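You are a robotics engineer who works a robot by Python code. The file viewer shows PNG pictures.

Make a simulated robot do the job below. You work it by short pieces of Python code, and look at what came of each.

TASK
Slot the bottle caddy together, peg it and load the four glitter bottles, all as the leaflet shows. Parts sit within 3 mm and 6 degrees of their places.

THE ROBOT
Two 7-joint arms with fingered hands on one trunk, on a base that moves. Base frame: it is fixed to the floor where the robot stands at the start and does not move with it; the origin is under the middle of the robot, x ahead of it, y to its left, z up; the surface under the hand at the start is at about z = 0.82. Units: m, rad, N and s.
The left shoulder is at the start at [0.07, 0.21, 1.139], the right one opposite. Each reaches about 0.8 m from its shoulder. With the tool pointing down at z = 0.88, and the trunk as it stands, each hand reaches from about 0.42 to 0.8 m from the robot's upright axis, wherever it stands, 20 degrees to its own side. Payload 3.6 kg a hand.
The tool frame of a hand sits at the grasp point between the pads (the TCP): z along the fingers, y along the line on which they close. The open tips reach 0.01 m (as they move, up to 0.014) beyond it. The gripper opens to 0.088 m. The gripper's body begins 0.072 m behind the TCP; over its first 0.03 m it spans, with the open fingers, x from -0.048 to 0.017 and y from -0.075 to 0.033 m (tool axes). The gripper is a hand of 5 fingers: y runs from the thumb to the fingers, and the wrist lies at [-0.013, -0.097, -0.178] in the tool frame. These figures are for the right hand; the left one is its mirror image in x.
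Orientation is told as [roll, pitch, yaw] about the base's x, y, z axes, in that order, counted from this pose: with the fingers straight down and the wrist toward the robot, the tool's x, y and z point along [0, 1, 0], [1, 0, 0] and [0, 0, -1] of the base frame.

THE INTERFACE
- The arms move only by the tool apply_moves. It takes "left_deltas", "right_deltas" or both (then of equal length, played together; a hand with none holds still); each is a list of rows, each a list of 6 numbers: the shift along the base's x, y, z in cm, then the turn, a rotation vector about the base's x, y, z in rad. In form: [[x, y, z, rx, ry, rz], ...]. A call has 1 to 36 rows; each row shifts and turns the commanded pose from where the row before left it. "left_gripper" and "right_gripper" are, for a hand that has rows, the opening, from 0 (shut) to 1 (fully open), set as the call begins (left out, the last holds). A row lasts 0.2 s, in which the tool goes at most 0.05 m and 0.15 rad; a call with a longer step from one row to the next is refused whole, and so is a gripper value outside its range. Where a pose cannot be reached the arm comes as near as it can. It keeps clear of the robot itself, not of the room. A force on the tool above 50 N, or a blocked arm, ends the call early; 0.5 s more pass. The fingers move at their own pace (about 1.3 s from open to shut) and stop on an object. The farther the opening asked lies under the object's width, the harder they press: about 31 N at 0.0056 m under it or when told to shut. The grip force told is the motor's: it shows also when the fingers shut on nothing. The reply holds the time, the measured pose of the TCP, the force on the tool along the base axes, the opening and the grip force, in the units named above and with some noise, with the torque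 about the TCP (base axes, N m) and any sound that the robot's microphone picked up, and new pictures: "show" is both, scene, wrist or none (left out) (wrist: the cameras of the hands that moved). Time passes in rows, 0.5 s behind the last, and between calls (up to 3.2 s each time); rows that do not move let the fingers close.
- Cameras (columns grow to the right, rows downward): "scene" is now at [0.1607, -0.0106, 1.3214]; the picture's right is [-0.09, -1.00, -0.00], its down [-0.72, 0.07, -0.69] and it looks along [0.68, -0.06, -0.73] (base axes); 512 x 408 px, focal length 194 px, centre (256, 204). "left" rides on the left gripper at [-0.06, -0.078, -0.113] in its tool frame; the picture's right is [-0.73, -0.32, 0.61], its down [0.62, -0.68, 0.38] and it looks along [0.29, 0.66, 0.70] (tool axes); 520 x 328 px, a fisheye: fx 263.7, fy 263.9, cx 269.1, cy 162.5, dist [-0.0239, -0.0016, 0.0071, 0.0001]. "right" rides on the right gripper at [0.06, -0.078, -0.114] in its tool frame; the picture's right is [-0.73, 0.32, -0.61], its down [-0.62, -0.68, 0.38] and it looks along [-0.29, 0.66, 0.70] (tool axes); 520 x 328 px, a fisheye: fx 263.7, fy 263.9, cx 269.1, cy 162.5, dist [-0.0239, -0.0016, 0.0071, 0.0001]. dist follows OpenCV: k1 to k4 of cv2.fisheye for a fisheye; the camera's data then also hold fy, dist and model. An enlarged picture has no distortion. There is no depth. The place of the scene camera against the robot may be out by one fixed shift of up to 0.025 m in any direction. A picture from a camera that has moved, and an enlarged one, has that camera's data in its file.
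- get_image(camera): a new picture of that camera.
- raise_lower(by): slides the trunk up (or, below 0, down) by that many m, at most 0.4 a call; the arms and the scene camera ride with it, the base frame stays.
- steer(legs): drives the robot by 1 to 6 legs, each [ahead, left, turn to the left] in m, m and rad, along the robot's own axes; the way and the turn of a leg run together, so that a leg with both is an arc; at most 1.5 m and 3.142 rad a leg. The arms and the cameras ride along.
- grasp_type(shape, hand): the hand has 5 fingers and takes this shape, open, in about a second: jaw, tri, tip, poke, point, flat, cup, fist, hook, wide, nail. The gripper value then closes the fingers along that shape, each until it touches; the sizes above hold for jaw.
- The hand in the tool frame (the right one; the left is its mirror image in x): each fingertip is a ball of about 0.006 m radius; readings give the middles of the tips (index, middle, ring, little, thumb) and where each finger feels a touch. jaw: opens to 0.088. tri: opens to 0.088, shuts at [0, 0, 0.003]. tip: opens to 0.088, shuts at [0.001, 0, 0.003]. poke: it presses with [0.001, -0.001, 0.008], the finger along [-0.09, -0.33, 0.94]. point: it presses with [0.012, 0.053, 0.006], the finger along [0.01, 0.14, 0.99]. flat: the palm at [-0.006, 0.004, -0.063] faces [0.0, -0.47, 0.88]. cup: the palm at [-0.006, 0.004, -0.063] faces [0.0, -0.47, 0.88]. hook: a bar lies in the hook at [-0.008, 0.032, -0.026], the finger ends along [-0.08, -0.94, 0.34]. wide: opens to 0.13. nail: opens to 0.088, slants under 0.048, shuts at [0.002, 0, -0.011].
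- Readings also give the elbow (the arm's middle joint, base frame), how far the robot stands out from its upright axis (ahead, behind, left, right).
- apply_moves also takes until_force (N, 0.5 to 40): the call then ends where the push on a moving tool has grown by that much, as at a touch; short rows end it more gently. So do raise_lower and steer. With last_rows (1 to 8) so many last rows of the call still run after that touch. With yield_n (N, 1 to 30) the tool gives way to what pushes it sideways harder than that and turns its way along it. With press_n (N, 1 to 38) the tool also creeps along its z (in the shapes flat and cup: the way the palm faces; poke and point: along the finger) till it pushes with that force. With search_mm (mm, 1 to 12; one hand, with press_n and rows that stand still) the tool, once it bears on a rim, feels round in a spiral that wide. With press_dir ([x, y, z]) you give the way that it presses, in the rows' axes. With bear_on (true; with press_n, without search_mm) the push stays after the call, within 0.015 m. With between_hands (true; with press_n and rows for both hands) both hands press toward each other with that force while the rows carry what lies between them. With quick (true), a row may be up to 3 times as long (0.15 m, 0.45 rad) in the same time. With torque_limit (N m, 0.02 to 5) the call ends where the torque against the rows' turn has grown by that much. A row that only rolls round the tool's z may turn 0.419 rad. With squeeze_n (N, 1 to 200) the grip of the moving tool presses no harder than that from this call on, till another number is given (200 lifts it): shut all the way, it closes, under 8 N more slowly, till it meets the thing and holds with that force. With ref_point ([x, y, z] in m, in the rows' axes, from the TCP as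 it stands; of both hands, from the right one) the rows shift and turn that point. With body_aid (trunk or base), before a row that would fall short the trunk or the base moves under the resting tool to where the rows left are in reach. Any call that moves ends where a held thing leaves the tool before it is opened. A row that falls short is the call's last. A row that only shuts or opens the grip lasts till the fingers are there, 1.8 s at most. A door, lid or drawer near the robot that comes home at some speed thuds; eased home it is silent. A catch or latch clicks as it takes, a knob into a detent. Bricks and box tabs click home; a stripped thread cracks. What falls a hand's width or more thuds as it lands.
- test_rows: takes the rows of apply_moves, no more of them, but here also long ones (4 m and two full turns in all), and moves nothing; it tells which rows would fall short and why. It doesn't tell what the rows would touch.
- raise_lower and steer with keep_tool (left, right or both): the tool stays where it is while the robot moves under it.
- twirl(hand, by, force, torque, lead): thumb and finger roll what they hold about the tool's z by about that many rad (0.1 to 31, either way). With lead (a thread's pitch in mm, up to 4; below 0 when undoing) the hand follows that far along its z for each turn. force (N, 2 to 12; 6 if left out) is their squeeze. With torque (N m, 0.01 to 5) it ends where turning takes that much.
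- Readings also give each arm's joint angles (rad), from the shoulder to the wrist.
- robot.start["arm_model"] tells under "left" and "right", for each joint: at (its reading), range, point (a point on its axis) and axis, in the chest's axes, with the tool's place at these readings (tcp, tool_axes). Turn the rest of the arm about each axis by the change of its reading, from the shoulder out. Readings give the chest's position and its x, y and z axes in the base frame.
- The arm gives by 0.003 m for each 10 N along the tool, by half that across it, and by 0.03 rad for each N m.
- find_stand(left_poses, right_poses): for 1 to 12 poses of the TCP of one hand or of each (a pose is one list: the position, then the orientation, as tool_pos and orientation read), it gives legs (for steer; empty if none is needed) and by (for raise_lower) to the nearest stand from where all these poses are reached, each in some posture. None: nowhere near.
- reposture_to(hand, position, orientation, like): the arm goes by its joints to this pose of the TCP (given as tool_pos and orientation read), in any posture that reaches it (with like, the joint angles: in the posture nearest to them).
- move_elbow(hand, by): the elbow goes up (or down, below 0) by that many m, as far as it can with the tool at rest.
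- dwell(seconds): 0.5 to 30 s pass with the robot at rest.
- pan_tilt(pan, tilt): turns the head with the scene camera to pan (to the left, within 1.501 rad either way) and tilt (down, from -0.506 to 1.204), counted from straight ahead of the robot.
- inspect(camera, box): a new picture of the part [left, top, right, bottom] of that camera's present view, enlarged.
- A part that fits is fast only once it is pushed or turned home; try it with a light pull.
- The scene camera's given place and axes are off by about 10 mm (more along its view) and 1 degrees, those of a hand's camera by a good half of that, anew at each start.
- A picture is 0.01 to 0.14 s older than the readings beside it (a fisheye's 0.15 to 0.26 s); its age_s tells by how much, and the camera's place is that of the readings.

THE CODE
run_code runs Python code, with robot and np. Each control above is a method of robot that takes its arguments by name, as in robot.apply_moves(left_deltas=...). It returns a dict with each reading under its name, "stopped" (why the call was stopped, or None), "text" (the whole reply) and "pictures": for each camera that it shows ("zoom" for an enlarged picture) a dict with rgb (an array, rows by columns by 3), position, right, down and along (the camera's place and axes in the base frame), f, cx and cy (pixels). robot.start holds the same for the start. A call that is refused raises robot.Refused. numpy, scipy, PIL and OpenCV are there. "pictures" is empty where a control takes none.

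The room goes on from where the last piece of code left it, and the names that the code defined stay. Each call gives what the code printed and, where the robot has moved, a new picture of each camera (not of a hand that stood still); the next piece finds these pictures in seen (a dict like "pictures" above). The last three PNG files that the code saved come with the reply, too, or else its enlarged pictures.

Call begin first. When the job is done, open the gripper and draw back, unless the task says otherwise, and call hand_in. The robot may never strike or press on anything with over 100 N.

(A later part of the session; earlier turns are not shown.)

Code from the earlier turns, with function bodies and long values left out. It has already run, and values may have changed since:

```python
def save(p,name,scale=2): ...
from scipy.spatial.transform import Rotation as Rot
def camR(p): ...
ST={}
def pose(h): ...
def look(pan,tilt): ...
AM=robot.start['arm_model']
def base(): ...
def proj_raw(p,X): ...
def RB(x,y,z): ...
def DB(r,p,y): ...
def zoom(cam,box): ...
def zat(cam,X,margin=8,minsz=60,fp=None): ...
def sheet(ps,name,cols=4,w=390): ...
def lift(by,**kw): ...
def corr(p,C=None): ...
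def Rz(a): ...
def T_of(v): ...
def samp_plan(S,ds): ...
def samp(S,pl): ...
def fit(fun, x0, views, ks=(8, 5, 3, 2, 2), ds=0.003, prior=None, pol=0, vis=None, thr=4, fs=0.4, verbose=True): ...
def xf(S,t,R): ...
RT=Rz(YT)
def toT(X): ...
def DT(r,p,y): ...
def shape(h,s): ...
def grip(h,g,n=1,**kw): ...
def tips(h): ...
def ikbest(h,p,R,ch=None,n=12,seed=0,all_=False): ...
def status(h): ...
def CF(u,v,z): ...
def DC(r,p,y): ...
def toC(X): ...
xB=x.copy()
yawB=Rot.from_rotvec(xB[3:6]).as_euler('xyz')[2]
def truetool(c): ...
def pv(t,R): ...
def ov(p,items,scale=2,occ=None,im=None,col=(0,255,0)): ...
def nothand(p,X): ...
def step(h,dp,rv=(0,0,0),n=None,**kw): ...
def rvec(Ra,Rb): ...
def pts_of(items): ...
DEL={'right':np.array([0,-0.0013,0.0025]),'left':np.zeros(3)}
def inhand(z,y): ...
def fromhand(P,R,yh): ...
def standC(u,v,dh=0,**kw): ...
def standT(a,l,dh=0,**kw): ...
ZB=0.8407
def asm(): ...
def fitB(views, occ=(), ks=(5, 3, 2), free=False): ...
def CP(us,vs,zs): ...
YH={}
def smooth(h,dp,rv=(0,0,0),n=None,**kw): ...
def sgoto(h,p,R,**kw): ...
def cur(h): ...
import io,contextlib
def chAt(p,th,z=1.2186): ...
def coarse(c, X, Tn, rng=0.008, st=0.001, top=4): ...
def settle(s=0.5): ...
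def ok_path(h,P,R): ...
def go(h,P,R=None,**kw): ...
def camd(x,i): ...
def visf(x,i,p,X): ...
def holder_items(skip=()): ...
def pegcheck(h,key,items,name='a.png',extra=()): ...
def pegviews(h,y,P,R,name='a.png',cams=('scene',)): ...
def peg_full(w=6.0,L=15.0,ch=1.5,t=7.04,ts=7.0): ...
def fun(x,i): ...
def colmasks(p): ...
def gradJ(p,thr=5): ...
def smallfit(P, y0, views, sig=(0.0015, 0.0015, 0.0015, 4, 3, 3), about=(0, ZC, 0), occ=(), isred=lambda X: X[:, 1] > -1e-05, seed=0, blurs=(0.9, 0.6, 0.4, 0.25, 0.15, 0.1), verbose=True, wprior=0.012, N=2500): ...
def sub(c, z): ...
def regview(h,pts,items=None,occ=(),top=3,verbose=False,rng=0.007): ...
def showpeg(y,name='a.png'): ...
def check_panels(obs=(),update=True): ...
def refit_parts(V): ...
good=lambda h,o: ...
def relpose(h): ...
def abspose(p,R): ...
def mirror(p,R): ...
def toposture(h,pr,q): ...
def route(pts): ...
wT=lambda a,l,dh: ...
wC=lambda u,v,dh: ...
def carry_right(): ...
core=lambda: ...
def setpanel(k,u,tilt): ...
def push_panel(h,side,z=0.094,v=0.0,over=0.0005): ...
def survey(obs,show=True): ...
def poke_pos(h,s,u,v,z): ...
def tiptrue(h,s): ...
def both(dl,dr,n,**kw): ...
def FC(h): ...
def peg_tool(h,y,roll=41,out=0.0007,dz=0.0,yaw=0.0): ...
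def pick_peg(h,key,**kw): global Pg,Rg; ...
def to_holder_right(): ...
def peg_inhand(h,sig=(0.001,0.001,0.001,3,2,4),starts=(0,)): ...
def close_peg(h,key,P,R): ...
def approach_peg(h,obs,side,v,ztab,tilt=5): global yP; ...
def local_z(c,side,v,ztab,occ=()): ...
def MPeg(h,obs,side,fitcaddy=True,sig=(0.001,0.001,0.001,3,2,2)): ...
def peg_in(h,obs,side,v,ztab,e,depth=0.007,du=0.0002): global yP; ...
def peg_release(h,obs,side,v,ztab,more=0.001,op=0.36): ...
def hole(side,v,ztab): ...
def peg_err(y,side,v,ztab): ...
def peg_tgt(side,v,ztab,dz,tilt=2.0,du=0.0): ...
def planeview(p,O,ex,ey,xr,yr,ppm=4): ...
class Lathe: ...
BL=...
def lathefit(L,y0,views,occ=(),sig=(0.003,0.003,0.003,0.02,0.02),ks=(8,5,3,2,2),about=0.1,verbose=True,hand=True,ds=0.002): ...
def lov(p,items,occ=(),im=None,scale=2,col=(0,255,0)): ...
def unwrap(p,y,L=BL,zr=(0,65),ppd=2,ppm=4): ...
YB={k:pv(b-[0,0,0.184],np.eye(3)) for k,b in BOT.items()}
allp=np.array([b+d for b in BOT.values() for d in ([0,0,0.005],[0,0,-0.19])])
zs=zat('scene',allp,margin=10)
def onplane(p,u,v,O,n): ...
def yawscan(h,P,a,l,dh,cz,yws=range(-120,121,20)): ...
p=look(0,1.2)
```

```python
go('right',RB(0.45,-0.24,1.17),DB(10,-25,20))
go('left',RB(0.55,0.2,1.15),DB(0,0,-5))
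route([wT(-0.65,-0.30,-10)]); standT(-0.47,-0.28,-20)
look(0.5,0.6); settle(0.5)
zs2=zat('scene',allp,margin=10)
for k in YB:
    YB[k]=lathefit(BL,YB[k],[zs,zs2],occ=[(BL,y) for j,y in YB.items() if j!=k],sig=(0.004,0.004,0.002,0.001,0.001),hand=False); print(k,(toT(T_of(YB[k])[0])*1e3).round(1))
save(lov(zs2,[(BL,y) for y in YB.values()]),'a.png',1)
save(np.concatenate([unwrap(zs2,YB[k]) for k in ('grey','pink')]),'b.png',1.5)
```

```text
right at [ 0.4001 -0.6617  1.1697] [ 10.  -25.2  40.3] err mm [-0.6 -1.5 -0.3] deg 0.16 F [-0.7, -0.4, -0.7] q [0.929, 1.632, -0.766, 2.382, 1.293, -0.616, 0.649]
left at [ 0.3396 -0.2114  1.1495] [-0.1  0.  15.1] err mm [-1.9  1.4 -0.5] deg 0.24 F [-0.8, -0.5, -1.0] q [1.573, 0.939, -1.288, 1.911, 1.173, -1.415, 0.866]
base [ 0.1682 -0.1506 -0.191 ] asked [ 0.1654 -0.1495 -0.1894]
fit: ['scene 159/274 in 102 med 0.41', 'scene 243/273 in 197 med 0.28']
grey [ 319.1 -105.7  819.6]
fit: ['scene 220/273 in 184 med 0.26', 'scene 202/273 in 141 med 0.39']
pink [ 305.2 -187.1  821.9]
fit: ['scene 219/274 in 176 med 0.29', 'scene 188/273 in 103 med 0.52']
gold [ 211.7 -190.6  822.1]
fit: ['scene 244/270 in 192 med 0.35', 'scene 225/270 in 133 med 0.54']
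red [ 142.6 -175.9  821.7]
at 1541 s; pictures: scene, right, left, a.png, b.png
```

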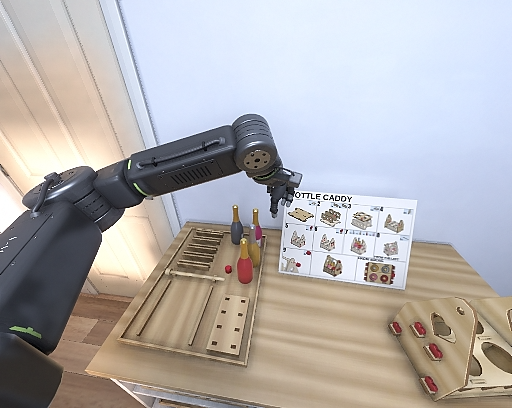

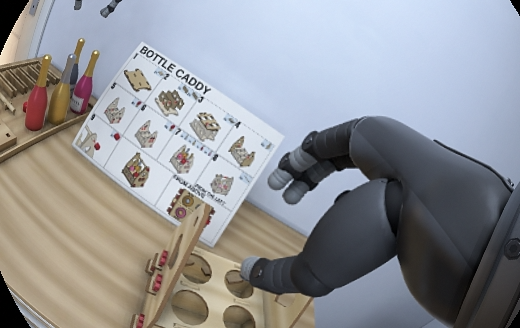

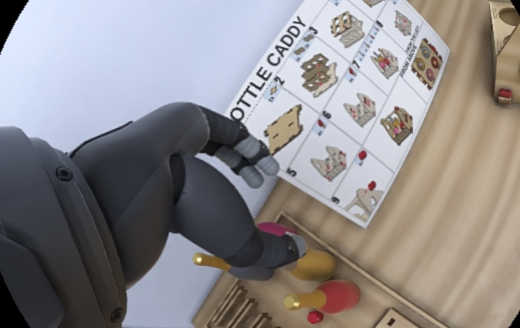

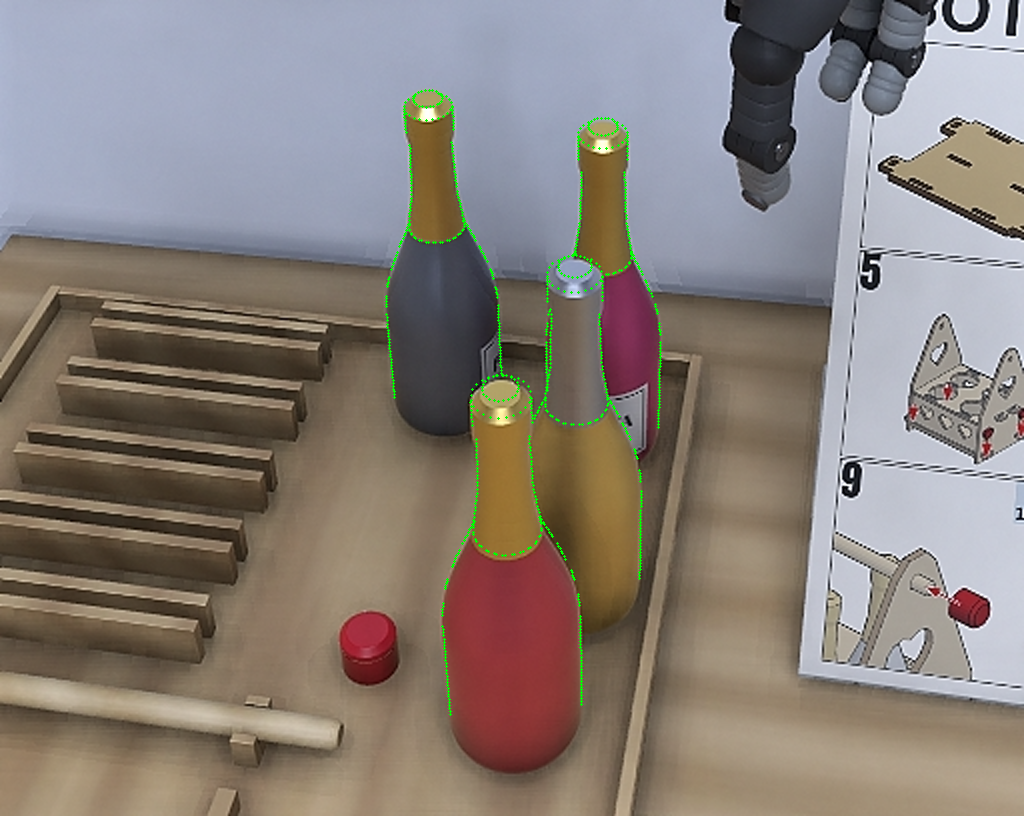

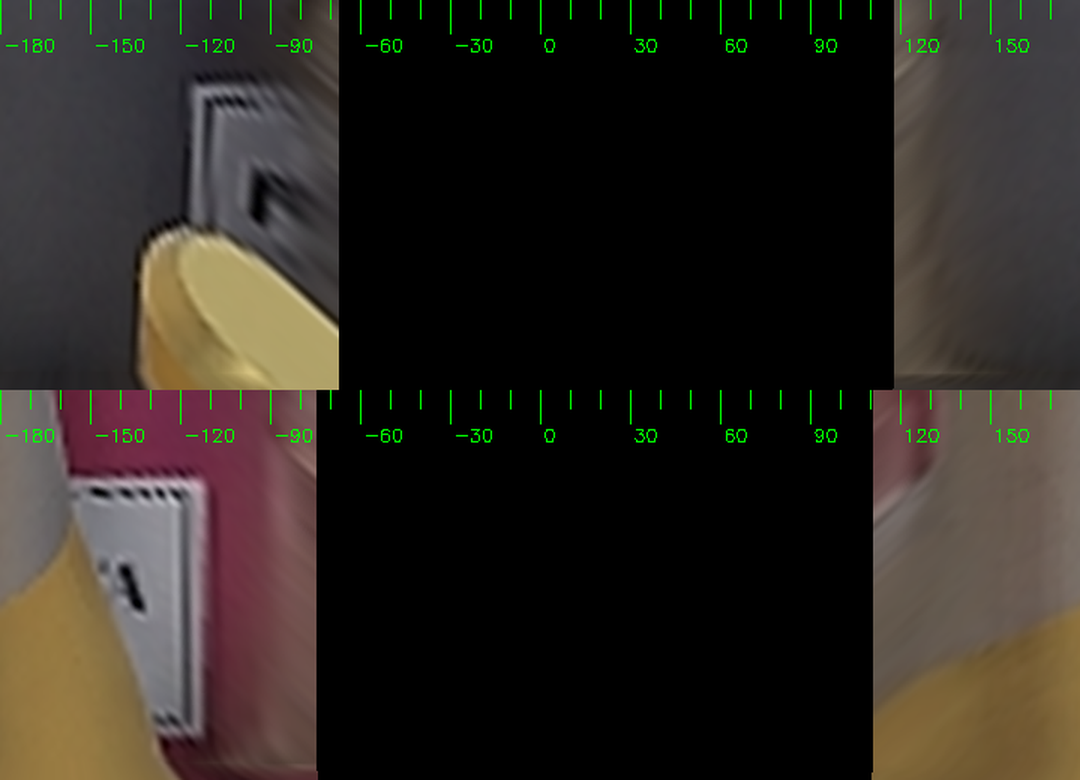

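```python
def segs_of(P,y,C): return P.segs(y,C) if isinstance(P,Lathe) else xf(P.S,*T_of(y))
def reglathe(z,items,sig=(0.004,0.008),ks=(14,10,7,5,3,2,2),hand=True,verbose=False,occ=()):
    c=dict(corr(z)); C=np.array(c['position']); S=np.concatenate([segs_of(P,y,C) for P,y in items])
    def fun(d,i): return (S-C)@Rot.from_rotvec(d[3:]).as_matrix().T+C+d[:3]
    cache={}
    def vis(d,i,p,X):
        X0=(X-C-d[:3])@Rot.from_rotvec(d[3:]).as_matrix()+C; ok=np.ones(len(X),bool)
        for Q,w in list(items)+list(occ): ok&=~Q.hides(w,X0,C)
        return ok&nothand(p,X) if hand else ok
    d=fit(fun,np.zeros(6),[c],ks=ks,ds=0.003,vis=vis,prior=lambda d:d/np.r_[[sig[0]]*3,[sig[1]]*3],verbose=verbose)
    s,M=fit.last; n=len(M[0][1]); dR=Rot.from_rotvec(d[3:]).as_matrix()
    c['position']=C-dR.T@d[:3]; c['right'],c['down'],c['along']=(dR.T@camR(c)).T; c['src']=z; c['med']=float(np.median(abs(s.fun[:n]))); c['n']=n
    return c
ZG=0.158
def bot_tool(h,y,R): return T_of(y)[0]+[0,0,ZG]-R@(np.array([0,0,0.003])+DEL[h])
Rg=DT(0,0,35); Pg=bot_tool('left',YB['grey'],Rg)
lift(-0.05); print(ST['chest position'])
print(ok_path('left',Pg+[0,0,0.08],Rg)); print(ok_path('left',Pg,Rg)[1][:200])
go('left',Pg+[0,0,0.075],Rg); settle(0.6)
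z=zat('left',allp,margin=5); c=reglathe(z,[(BL,y) for y in YB.values()],verbose=True); P,R=truetool(c); print((P-pose('left')[0])*1e3,(P-Pg)@RT*1e3,np.degrees(rvec(Rg,R)))
save(lov(c,[(BL,y) for y in YB.values()]),'a.png',1)
```

```text
[0.1694, -0.1514, 1.1919]
(True, 'every row is in reach\nleft fingertips at the last pose, as now bent (base frame): [[0.945, 0.16, 1.06], [0.935, 0.17, 1.06], [0.901, 0.156, 1.11], [0.894, 0.162, 1.115], [0.9, 0.126, 1.06]]')
every row is in reach
left fingertips at the last pose, as now bent (base frame): [[0.945, 0.16, 0.98], [0.935, 0.17, 0.98], [0.901, 0.156, 1.03], [0.894, 0.162, 1.035], [0.9, 0.126, 0.98]]
left at [0.9196 0.1471 1.0581] [ 0.1 -0.3 44.1] err mm [ 0.6  1.1 -0.5] deg 0.35 F [-0.4, -0.8, -0.2] q [1.813, 0.67, -1.946, 0.874, 1.25, -1.265, 1.23]
fit: ['left 75/760 in 42 med 0.54']
[ 3.1508 -2.877   3.0028] [ 3.3888 -2.6543 77.1279] [ 1.9328  1.0737 -0.142 ]
at 1545 s; pictures: scene, right, left, a.png
```

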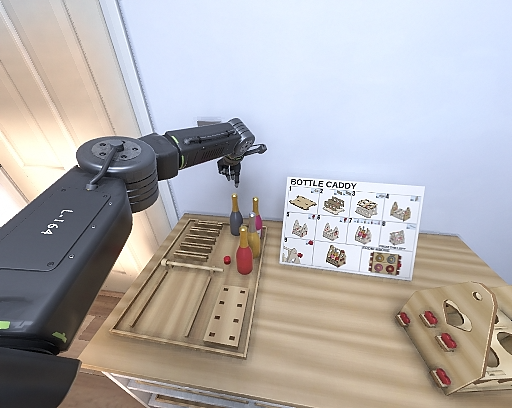

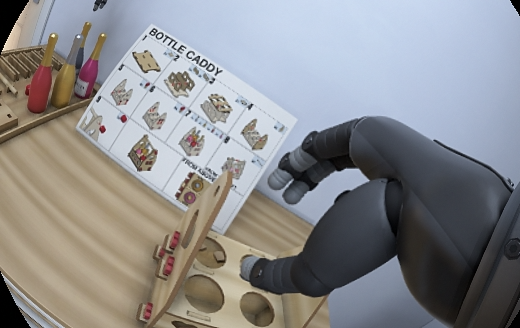

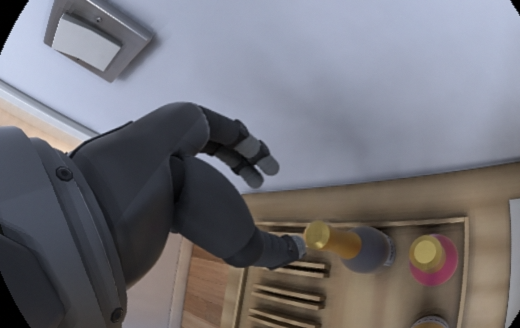

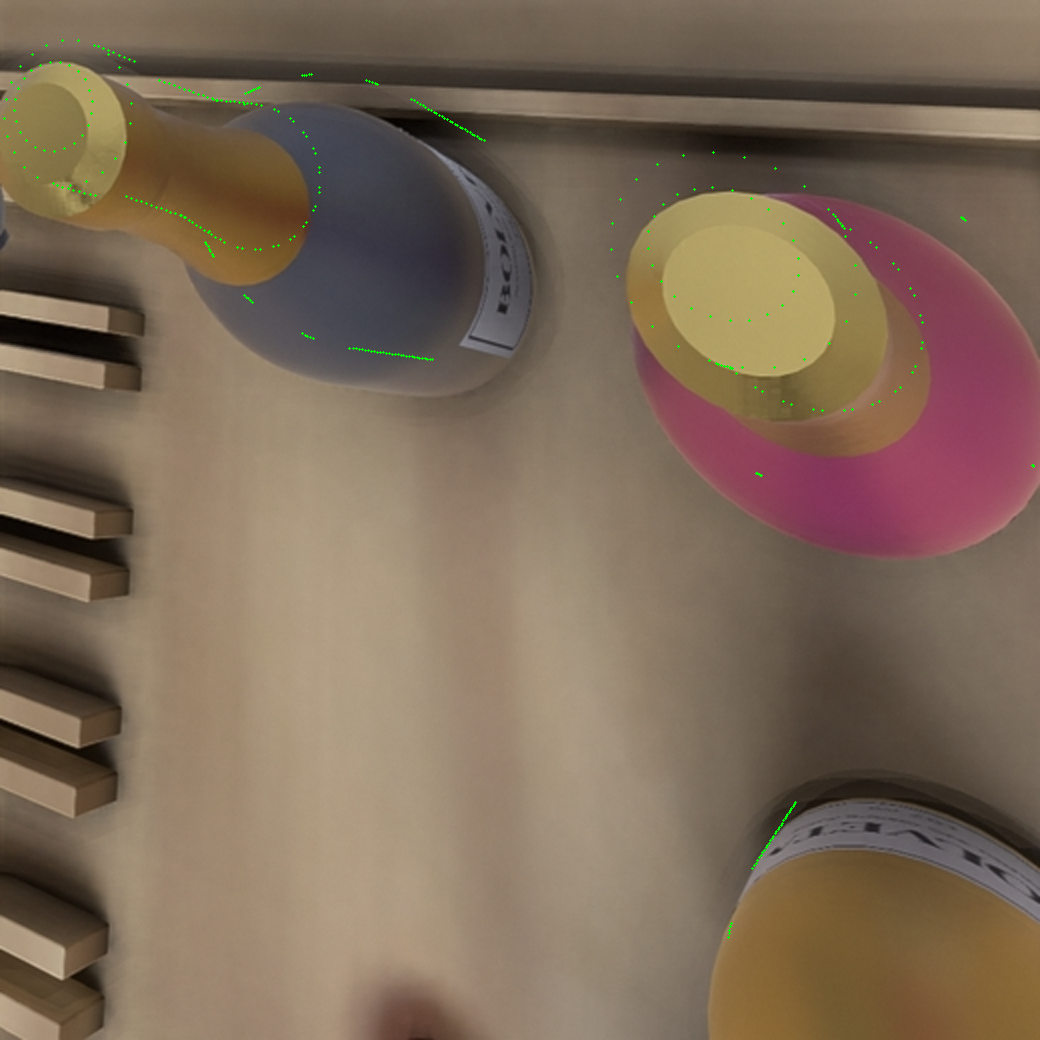

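```python
def _segs(s,y,C):
    t,R=T_of(y); c=R.T@(np.array(C)-t); rho=max(1e-6,np.hypot(c[0],c[1])); th=np.arctan2(c[1],c[0]); S=[]; ds=[]
    pt=lambda r,z,a:[r*np.cos(a),r*np.sin(a),z]
    for (z0,r0),(z1,r1) in zip(s.p[:-1],s.p[1:]):
        n=np.array([z1-z0,-(r1-r0)]); n/=np.linalg.norm(n); d=np.arccos(np.clip((n[0]*r0+n[1]*(z0-c[2]))/(max(n[0],1e-6)*rho),-1,1)); ds.append(d)
        for sg in(1,-1):
            a=th+sg*d; S.append([pt(r0,z0,a),pt(r1,z1,a)] if 1e-3<d<np.pi-1e-3 else [pt(0,z0,a),pt(0,z0+1e-5,a)])
    for i in range(1,len(s.p)-1):
        z,r=s.p[i]; ring=any(abs(z-q[0])<1e-5 for q in s.rings); convex=np.cross(s.p[i]-s.p[i-1],s.p[i+1]-s.p[i])<0
        if ring or not convex: continue
        aa=np.linspace(ds[i-1],ds[i]+1e-5,7)
        for sg in(1,-1): S+=[[pt(r,z,th+sg*a),pt(r,z,th+sg*b)] for a,b in zip(aa[:-1],aa[1:])]
    for z,r in s.rings:
        a=th+np.linspace(0,2*np.pi,25); S+=[[pt(r,z,p),pt(r,z,q)] for p,q in zip(a[:-1],a[1:])]
    return np.array(S)@R.T+t
def _segs2(s,y,C):
    with warnings.catch_warnings():
        warnings.simplefilter('ignore'); return _segs(s,y,C)
import warnings
Lathe.segs=_segs2
def reglathe2(z,items,rng=0.009,hand=False,verbose=False,occ=(),top=3):
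    c=corr(z); C=np.array(c['position']); S=np.concatenate([segs_of(P,y,C) for P,y in items]); X,Tn=samp(S,samp_plan(S,0.002)); ok=(X-C)@c['along']>0.02
    for Q,w in list(items)+list(occ): ok&=~Q.hides(w,X,C)
    uv=proj_raw(c,X); H,W=c['rgb'].shape[:2]; ok&=(uv[:,0]>5)&(uv[:,0]<W-5)&(uv[:,1]>5)&(uv[:,1]<H-5); best=None
    for s0,d in coarse(c,X[ok],Tn[ok],rng,top=top):
        c2=dict(c); c2['position']=C-d; q=reglathe(c2,items,ks=(6,4,3,2,2),hand=hand,occ=occ,verbose=verbose); s,M=fit.last; sc=(abs(s.fun[:q['n']])<0.6).sum()
        if best is None or sc>best[0]: best=(sc,q)
    best[1]['src']=z; return best[1]
BI=[(BL,y) for y in YB.values()]
z=zoom('left',(270,170,500,328)); c=reglathe2(z,BI,verbose=True); P,R=truetool(c); print((P-pose('left')[0])*1e3,(P-Pg)@RT*1e3,np.degrees(rvec(Rg,R)))
save(lov(c,BI),'a.png',1)
```

```text
fit: ['left 519/1072 in 317 med 0.54']
fit: ['left 507/1072 in 325 med 0.54']
fit: ['left 523/1072 in 321 med 0.54']
[ 6.0199  0.65   -0.2751] [ 6.7823  0.3716 73.85  ] [ 0.384  -0.1362 -0.1024]
at 1545 s; pictures: a.png
```

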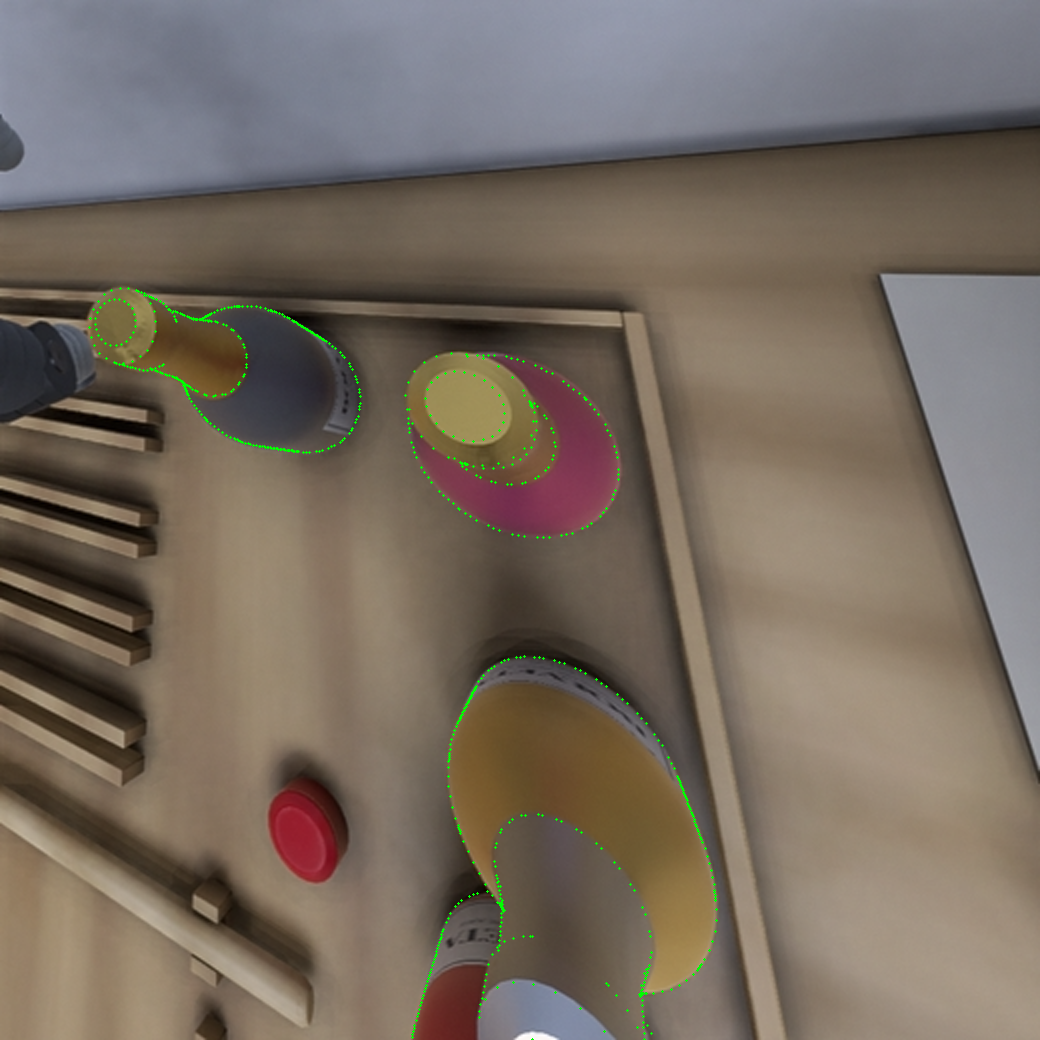

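```python
def botcheck(h,items,y,name='a.png',rng=0.007):
    settle(0.6); t=T_of(y)[0]
    z=zat(h,np.array([t+d for d in([0,0,0.19],[0.03,0.03,0],[-0.03,-0.03,0],[0.03,-0.03,0],[-0.03,0.03,0])]),margin=35); c=reglathe2(z,items,rng=rng,top=2); P,R=truetool(c); botcheck.c=c
    print('med %.2f n %d'%(c['med'],c['n']),'true-read',np.round((P-pose(h)[0])*1e3,1),'err(tool xy, z)',np.round(np.r_[((P-Pg)@Rg)[:2],(P-Pg)[2]]*1e3,1),np.degrees(rvec(Rg,R)).round(2))
    return P,R
h='left'; y=YB['grey']
step(h,Pg+[0,0,0.042]-P,rvec(R,Rg),n=5); P,R=botcheck(h,BI,y)
assert np.linalg.norm((P-Pg)[:2])<0.004
r=step(h,Pg+[0,0,0.02]-P,n=5,until_force=3); P,R=botcheck(h,BI,y); assert np.linalg.norm((P-Pg)[:2])<0.004
r=step(h,Pg-P,n=5,until_force=3); P,R=botcheck(h,BI,y)
if np.linalg.norm(P-Pg)>0.001: step(h,Pg-P,n=2); P,R=botcheck(h,BI,y)
sheet([lov(botcheck.c,BI),zat('scene',np.array([Pg+[0,0,0.05],Pg-[0,0,0.05]]),margin=8),zat('right',np.array([Pg+[0,0,0.05],Pg-[0,0,0.05]]),margin=8)],'a.png',3,640); status(h)
```

```text
med 0.54 n 310 true-read [ 7.   2.3 -2.8] err(tool xy, z) [-0.4  0.8 39.3] [ 0.04 -0.08 -0.36]
med 0.52 n 297 true-read [ 6.2  1.7 -3.3] err(tool xy, z) [-0.5  0.8 20.2] [-0.02 -0.   -0.56]
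med 0.38 n 291 true-read [ 7.6  2.  -2.8] err(tool xy, z) [ 0.6 -0.7 -0.7] [-0.04 -0.07 -0.41]
med 0.42 n 295 true-read [ 7.9  1.2 -3.1] err(tool xy, z) [-0.1  0.  -0.1] [-0.04 -0.07 -0.45]
left pos [0.9112 0.1448 0.9866] ori [-0.2  0.  44.1] F [0.08, -0.01, 0.04] T [0.0, -0.01, -0.01] gap 0.0434 grip 0.0 touch None
at 1553 s; pictures: scene, left, a.png
```

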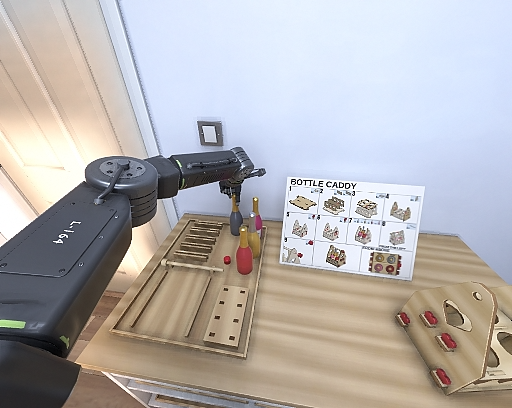

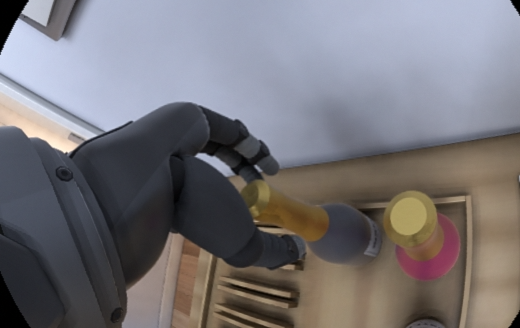

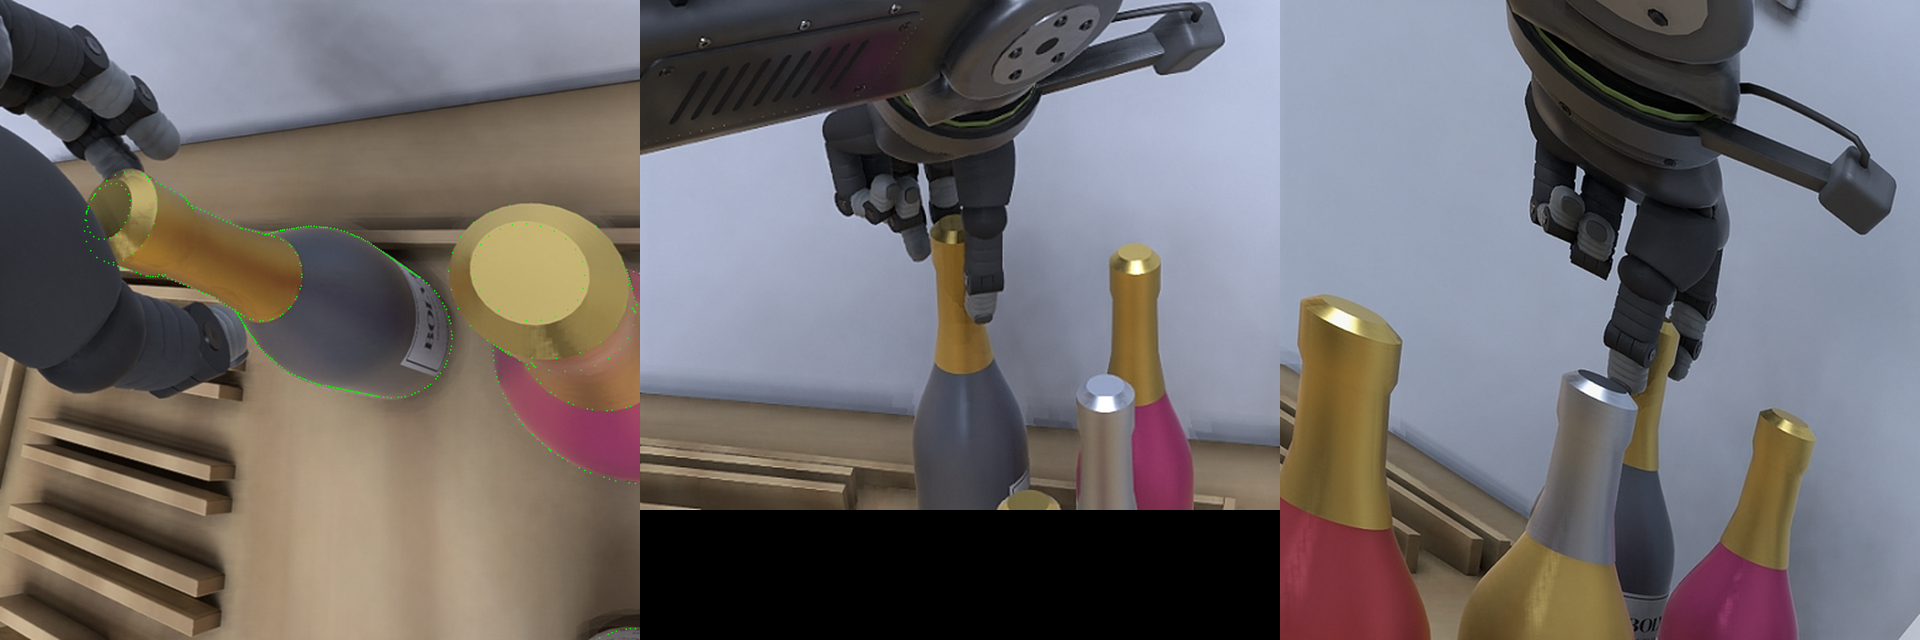

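```python
def bot_inhand(h,y_guess_tool,name='b.png',sig=(0.002,0.002,0.002,0.03,0.03)):
    P0,R0=pose(h); z=zat(h,np.array([P0+d for d in([0,0,0.03],[0.03,0.03,-0.16],[-0.03,-0.03,-0.16],[0.03,-0.03,-0.16],[-0.03,0.03,-0.16])]),margin=12); P,R=truetool(corr(z))
    y=lathefit(BL,fromhand(P,R,y_guess_tool),[z],sig=sig,ks=(12,8,5,3,2,2),hand=False); YH[h]=inhand(z,y); t,Ry=T_of(y)
    print('neck in tool',np.round(R.T@(t+Ry[:,2]*ZG-P)*1e3-DEL[h]*1e3,1),'tilt world',np.degrees(Ry[:2,2]).round(2),'tilt tool',np.degrees(R.T@Ry[:,2])[:2].round(2)); bot_inhand.z=z; bot_inhand.y=y
    if name: save(lov(z,[(BL,y)]),name,0.7)
    return y
YH[h]=pv(R.T@(T_of(y)[0]-P),R.T@T_of(y)[1])
grip(h,0.3,n=2,squeeze_n=6); r=grip(h,0.0,n=3,squeeze_n=6); settle(0.5); status(h)
r=grip(h,0.0,n=3,squeeze_n=15); settle(0.5); status(h); print(tips(h))
r=smooth(h,[0,0,0.012],n=6); settle(0.8); status(h); yy=bot_inhand(h,YH[h])
```

```text
left pos [0.9113 0.1448 0.9866] ori [-0.2  0.  44.1] F [-0.07, 0.08, 0.49] T [-0.01, -0.01, 0.04] gap 0.0116 grip 5.2 touch [[-0.0049, 0.0061, 0.0043], [0.0051, 0.0064, 0.003], None, None, [0.0, -0.0124, 0.0029]]
left pos [0.9113 0.1446 0.9866] ori [-0.2  0.1 44.1] F [0.15, -0.08, -0.47] T [0.0, -0.06, -0.03] gap 0.0099 grip 14.8 touch [[-0.006, 0.0058, 0.0038], [0.0066, 0.0062, 0.0044], None, None, [0.0004, -0.012, 0.0021]]
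[[-0.0075  0.0096  0.0027]
 [ 0.0086  0.0091  0.0046]
 [ 0.0207 -0.0044 -0.0539]
 [ 0.0305 -0.0053 -0.0594]
 [ 0.0005 -0.0157  0.0014]]
left pos [0.9119 0.143  0.9996] ori [-0.3  0.  44.2] F [0.07, 0.2, -3.19] T [0.04, -0.01, 0.01] gap 0.01 grip 14.9 touch [[-0.0043, 0.0074, 0.0032], [0.0043, 0.0066, 0.0049], None, None, [-0.0001, -0.0124, 0.0032]]
fit: ['left 278/379 in 168 med 0.44']
neck in tool [-0.4 -2.6  2. ] tilt world [-0.22  1.18] tilt tool [0.72 0.66]
at 1561 s; pictures: scene, left, b.png
```

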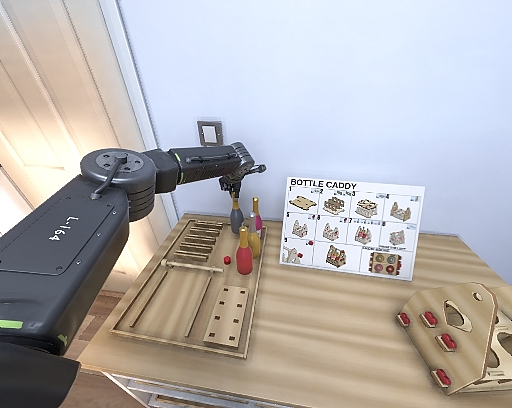

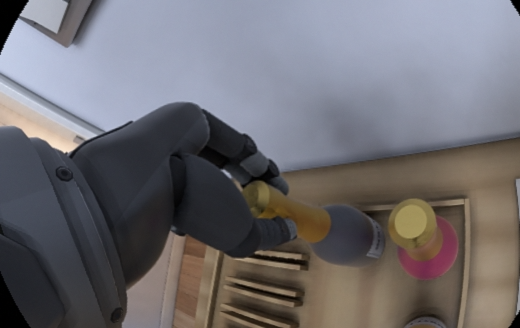

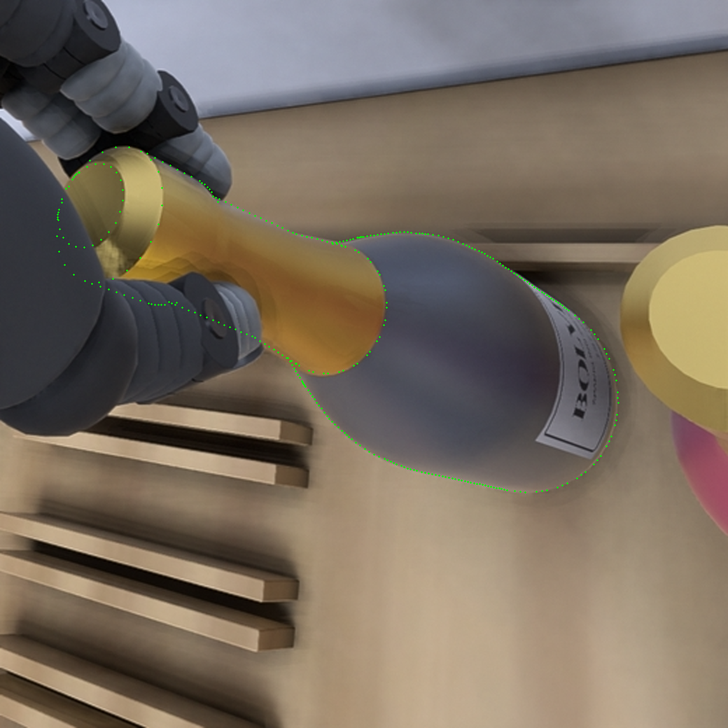

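```python
r=smooth(h,[0,0,0.035],n=6,squeeze_n=12,until_force=4); assert not r['stopped']
r=smooth(h,RT@np.array([-0.04,0.02,0.02]),n=8); print(tips(h)[[0,1,4]])
r=lift(0.14); print(ST['chest position']); status(h)
Pt,Rt=RB(0.58,0.22,1.185),DB(0,0,0); print(ok_path(h,Pt,Rt)[0]); sgoto(h,Pt,Rt,n=30); settle(0.8); status(h); print(tips(h)[[0,1,4]])
yy=bot_inhand(h,YH[h])
```

```text
[[-0.0086  0.0095  0.004 ]
 [ 0.0077  0.0081  0.0036]
 [ 0.0003 -0.0155  0.0018]]
[0.1703, -0.1511, 1.33]
left pos [0.8704 0.1565 1.1928] ori [ 0.1  0.5 44.2] F [0.8, 0.1, -3.1] T [0.0, -0.04, 0.01] gap 0.0096 grip 12.1 touch [[-0.0059, 0.0055, 0.0028], [0.0063, 0.0066, 0.0042], None, None, [0.0011, -0.0132, 0.003]]
True
left err [-1.4  0.2  2.8] 0.67 q [1.97, 0.899, -1.984, 1.827, 1.225, -1.03, 1.063]
left pos [ 0.778  -0.0447  1.1877] ori [ -0.6  -0.2 -10.7] F [-0.01, -0.13, -3.28] T [-0.01, -0.01, -0.01] gap 0.0092 grip 12.6 touch [[-0.005, 0.0065, 0.0044], [0.0057, 0.006, 0.0038], None, None, [-0.0001, -0.013, 0.0025]]
[[-0.0071  0.0086  0.0044]
 [ 0.0077  0.0081  0.0036]
 [-0.0001 -0.017   0.0027]]
fit: ['left 284/379 in 206 med 0.43']
neck in tool [-0.  -3.   2.3] tilt world [-0.22  0.09] tilt tool [-0.53 -0.06]
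at 1575 s; pictures: scene, right, left, b.png
```

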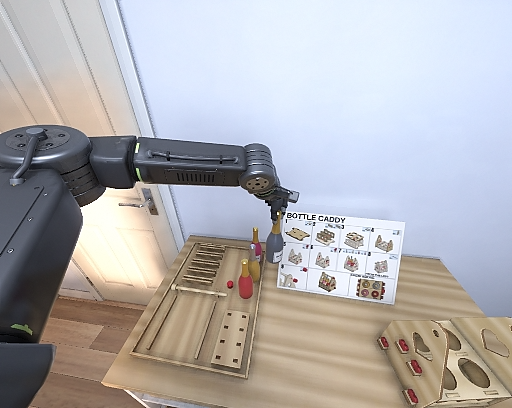

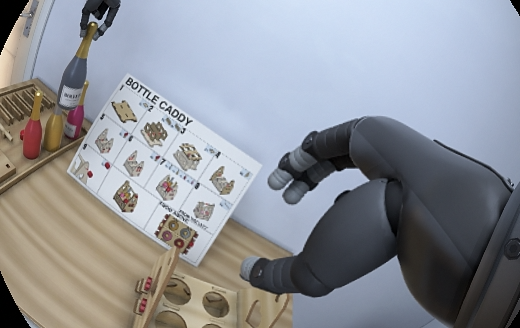

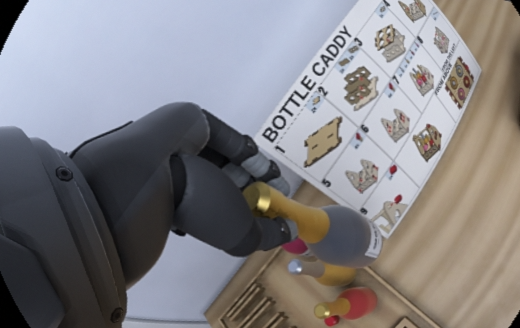

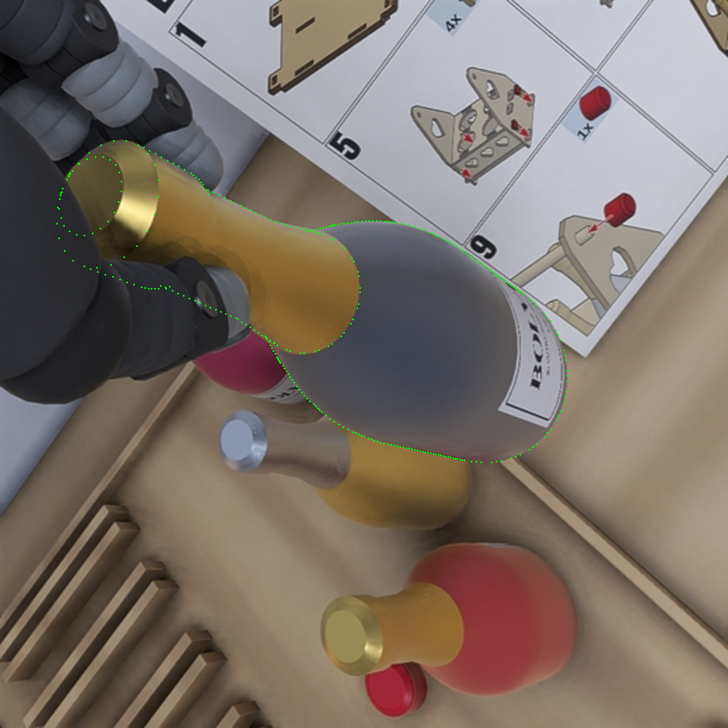

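```python
def botpts(y): 
    t,R=T_of(y); return np.array([t+R@d for d in([0,0,0.19],[0.03,0.03,0],[-0.03,-0.03,0],[0.03,-0.03,0],[-0.03,0.03,0])])
def labelviews(y,cams,name='a.png',extra=[]):
    ims=[]
    for cam in cams:
        z=zat(cam,botpts(y),margin=4); c=reglathe2(z,[(BL,y)],rng=0.009,top=2); t,R=T_of(y)
        z2=zat(cam,np.array([t+R@d for d in([0,0,0.07],[0.03,0.03,0],[-0.03,-0.03,0],[0.03,-0.03,0],[-0.03,0.03,0])]),margin=2,minsz=40); print(cam,round(c['med'],2))
        ims.append(unwrap(sub(c,z2),y,ppd=4,ppm=4))
    save(np.concatenate(ims),name,1)
print('bottle x axis world angle',np.degrees(np.arctan2(T_of(yy)[1][1,0],T_of(yy)[1][0,0])))
labelviews(yy,['right','left','scene'])
```

```text
bottle x axis world angle -54.42839583213191
right 0.51
left 0.48
scene 0.39
at 1575 s; pictures: a.png
```

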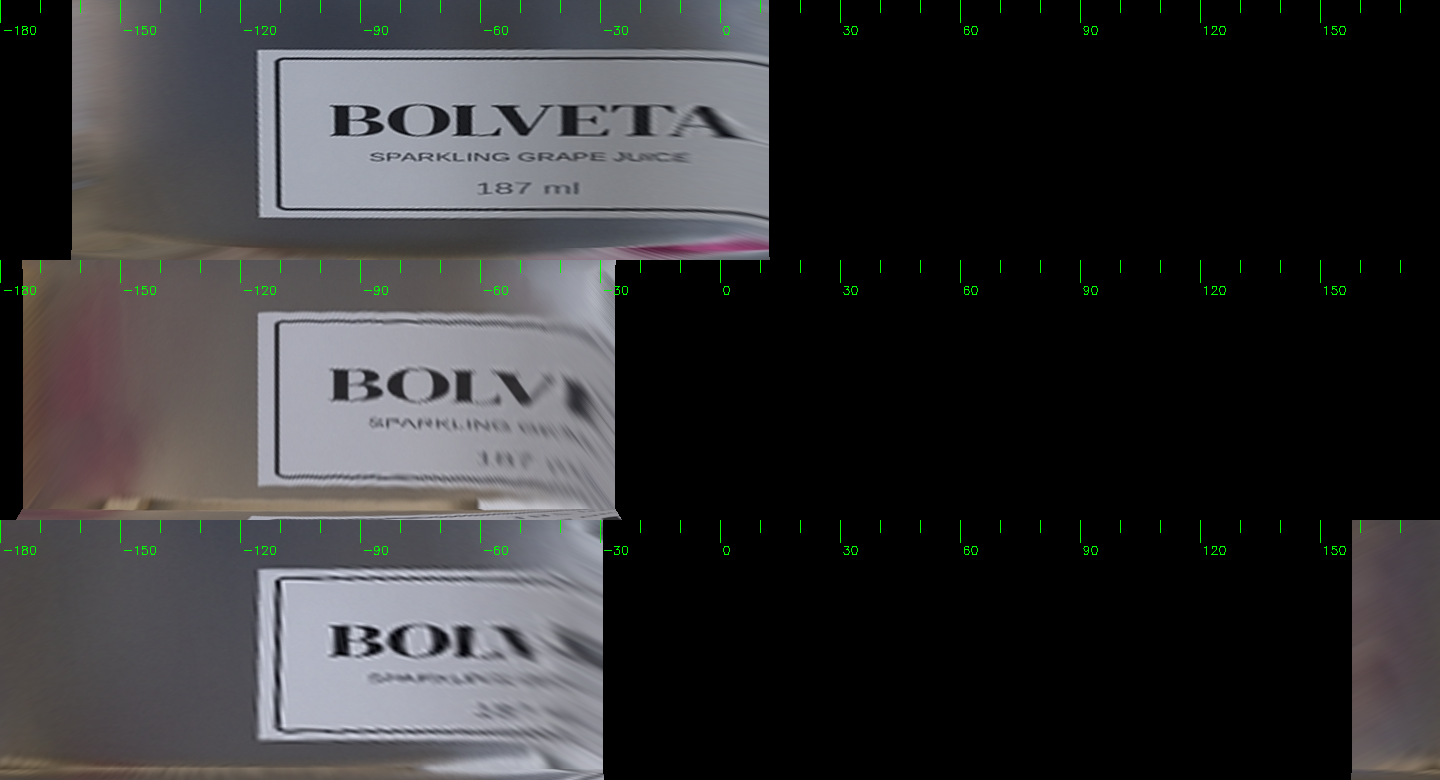

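```python
LAB={'grey':-48.0}
def HP(u,v,dz=0): return CF(u,v,ZB+dz)
for yw in(-45,-20,15):
    for dz in(0,0.1):
        r=ikbest('left',HP(0.04,0.036,ZG+dz),DC(0,0,yw),ch=chAt(CF(0.08,-0.55,0),yawB+np.pi/2,1.25),n=5); print(yw,dz,None if r is None else (round(r[0],2),r[1].round(2)))
route([wT(-0.68,-0.32,-12),wC(0.08,-0.76,0)]); settle(0.5); status('left'); print(tips('left')[[0,1,4]],ST['stands out'])
save(look(-0.9,0.5),'a.png',1.5); look(0,0.75)
```

```text
-45 0 (np.float64(0.55), array([ 1.4 ,  0.54, -1.56,  1.52,  1.27, -0.86,  0.26]))
-45 0.1 (np.float64(0.49), array([ 1.68,  0.55, -1.65,  1.54,  1.51, -0.93,  0.26]))
-20 0 (np.float64(0.54), array([ 1.63,  0.47, -1.89,  1.61, -2.11,  0.87, -2.07]))
-20 0.1 (np.float64(0.48), array([ 1.87,  0.47, -1.9 ,  1.64, -1.84,  0.94, -2.17]))
15 0 (np.float64(0.32), array([ 1.82,  0.22, -2.16,  1.56, -2.01,  1.1 , -1.34]))
15 0.1 (np.float64(0.3), array([ 2.07,  0.23, -2.16,  1.59, -1.76,  1.11, -1.47]))
left pos [ 0.4804 -0.4547  1.1871] ori [-0.2 -0.1 20.5] F [-0.43, 0.07, -3.44] T [-0.03, -0.02, 0.05] gap 0.0096 grip 11.8 touch [[-0.0047, 0.0059, 0.0029], [0.0063, 0.0054, 0.0038], None, None, [0.0004, -0.0128, 0.0033]]
[[-0.0072  0.0089  0.0024]
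 [ 0.0077  0.0081  0.0036]
 [ 0.0008 -0.0171  0.0034]] [0.623, 0.267, 0.507, 0.586]
at 1584 s; pictures: scene, right, left, a.png
```

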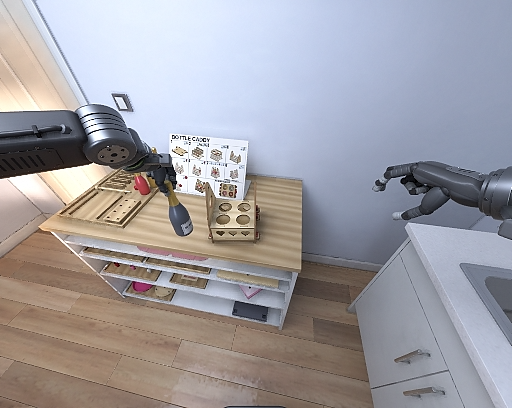

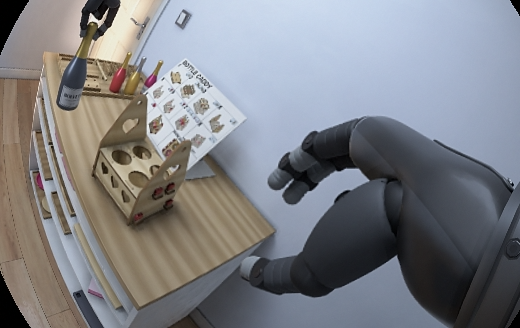

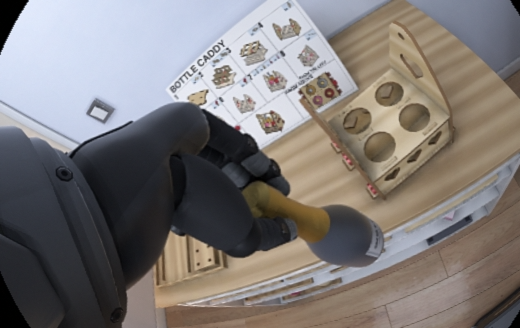

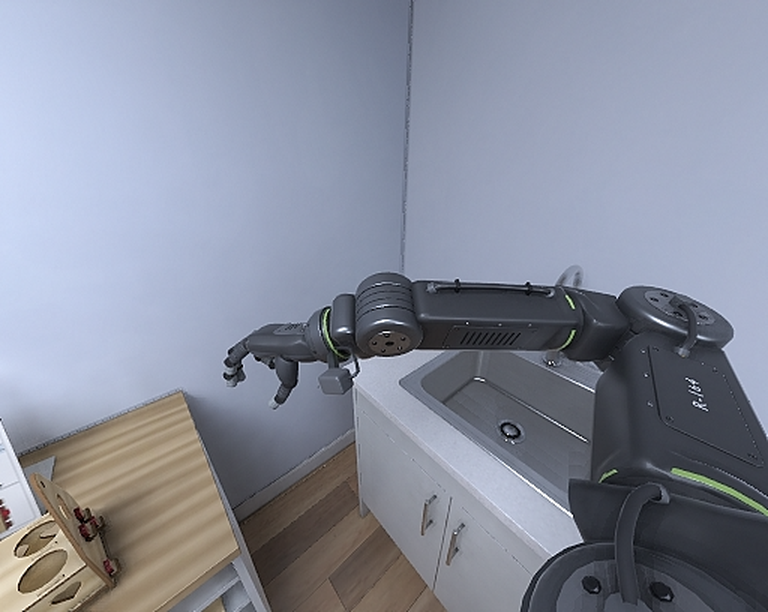

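```python
h='left'
Pt,Rt=RB(0.50,0.07,1.16),DB(0,0,-45); print(ok_path(h,Pt,Rt)[0]); sgoto(h,Pt,Rt,n=20)
print(toC(pose(h)[0]),toC(np.r_[base()[:2],0]))
standC(0.08,-0.60,0); settle(0.5); print(toC(pose(h)[0])); standC(0.08,-0.55,0); look(0.05,0.8); settle(0.7); status(h); print(toC(pose(h)[0]),tips(h)[[0,1,4]])
```

```text
True
left err [ 1.  -0.7 -0.9] 0.39 q [1.878, 0.75, -1.922, 1.995, 1.374, -0.777, 0.583]
[ 0.0249 -0.2602  1.1591] [ 0.0949 -0.7608  0.    ]
edge clearance 0.413
base [ 0.1557 -0.7899  0.356 ] asked [ 0.1605 -0.7956  0.3549]
[ 0.0097 -0.0996  1.1584]
edge clearance 0.364
base [ 0.2075 -0.7818  0.353 ] asked [ 0.2074 -0.7783  0.3549]
left pos [ 0.658  -0.545   1.1586] ori [ -0.1  -0.1 -24.6] F [0.3, -0.1, -3.35] T [0.01, 0.0, 0.02] gap 0.0103 grip 12.0 touch [[-0.006, 0.006, 0.0029], [0.0058, 0.0055, 0.0041], None, None, [-0.0001, -0.0127, 0.0022]]
[ 0.0178 -0.0465  1.1586] [[-0.0082  0.0091  0.0032]
 [ 0.0067  0.0087  0.0037]
 [ 0.0007 -0.016   0.0026]]
at 1596 s; pictures: scene, right, left
```

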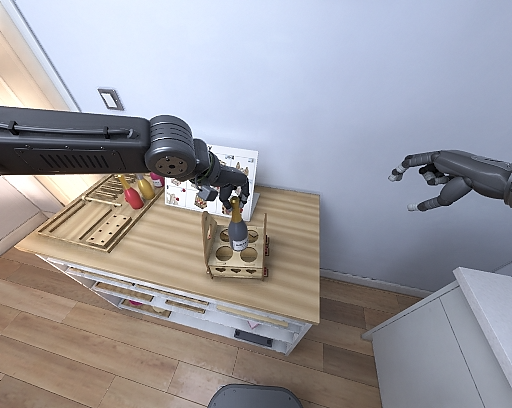

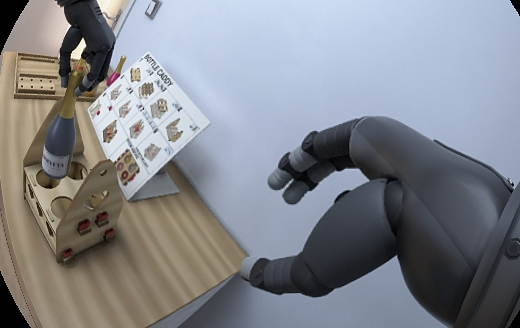

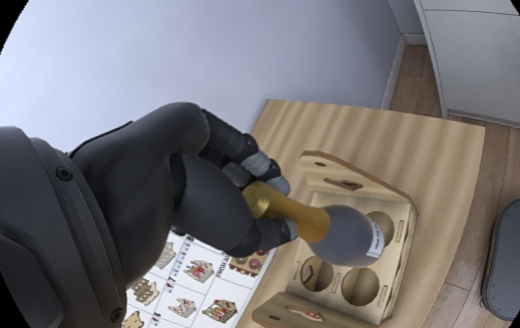

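```python
IN={}   # bottles standing in the caddy: name -> (u,v)
def inbots(): return [(BL,pv(HP(*uv),np.eye(3))) for uv in IN.values()]
def MBot(h,uv,obs=(),name='a.png',fitcaddy=True):
    y=cur(h); oc=[(BL,y)]+inbots(); x0=xB.copy()
    zs=zat('scene',np.r_[pts_of(asm()),botpts(y)],margin=2)
    if fitcaddy:
        with contextlib.redirect_stdout(io.StringIO()): fitB([zs],occ=oc)
    ch=regview(h,np.r_[CP([-0.09,0.09],[-0.075,0.075],[0.076]),botpts(y)],occ=oc); P,R=truetool(ch); y=fromhand(P,R,YH[h]); V=[ch,zs]
    for o in obs: V.append(regview(o,np.r_[pts_of(asm()),botpts(y)],occ=oc))
    y=lathefit(BL,y,V,occ=asm()+inbots(),ks=(6,4,3,2,2),hand=False,verbose=False,sig=(0.002,0.002,0.002,0.03,0.03)); s,M=fit.last; n=sum(len(m[1]) for m in M)
    t,Ry=T_of(y); YH[h]=pv(R.T@(t-P),R.T@Ry); e=(t-HP(*uv))@Rz(yawB); tl=np.degrees((Ry[:,2]@Rz(yawB))[:2])
    print('reg %.2f bot %.2f'%(ch['med'],np.median(abs(s.fun[:n]))),'caddy',np.round((xB-x0)[:2]*1e3,1),'bottom err',np.round(e*1e3,1),'tilt',tl.round(2),'F',FC(h),'neck',np.round(R.T@(t+Ry[:,2]*ZG-P)*1e3-DEL[h]*1e3,1))
    if name: sheet([lov(p,[(BL,y)]+inbots(),occ=asm(),im=ov(p,asm(),occ=[(BL,y)]+inbots(),col=(0,255,255))) for p in V],name,len(V),800 if len(V)<3 else 640)
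    MBot.v=V; MBot.tool=(P,R); return y,e
lift(-0.04)
uv=(0.04,0.036); y,e=MBot(h,uv)
```

```text
reg 0.23 bot 0.49 caddy [-0.1  0.1] bottom err [-25.1 -84.8 116.1] tilt [0.16 0.16] F [ 0.1  0.4 -3.7] neck [-0.3 -3.1  2.5]
at 1597 s; pictures: scene, right, left, a.png
```

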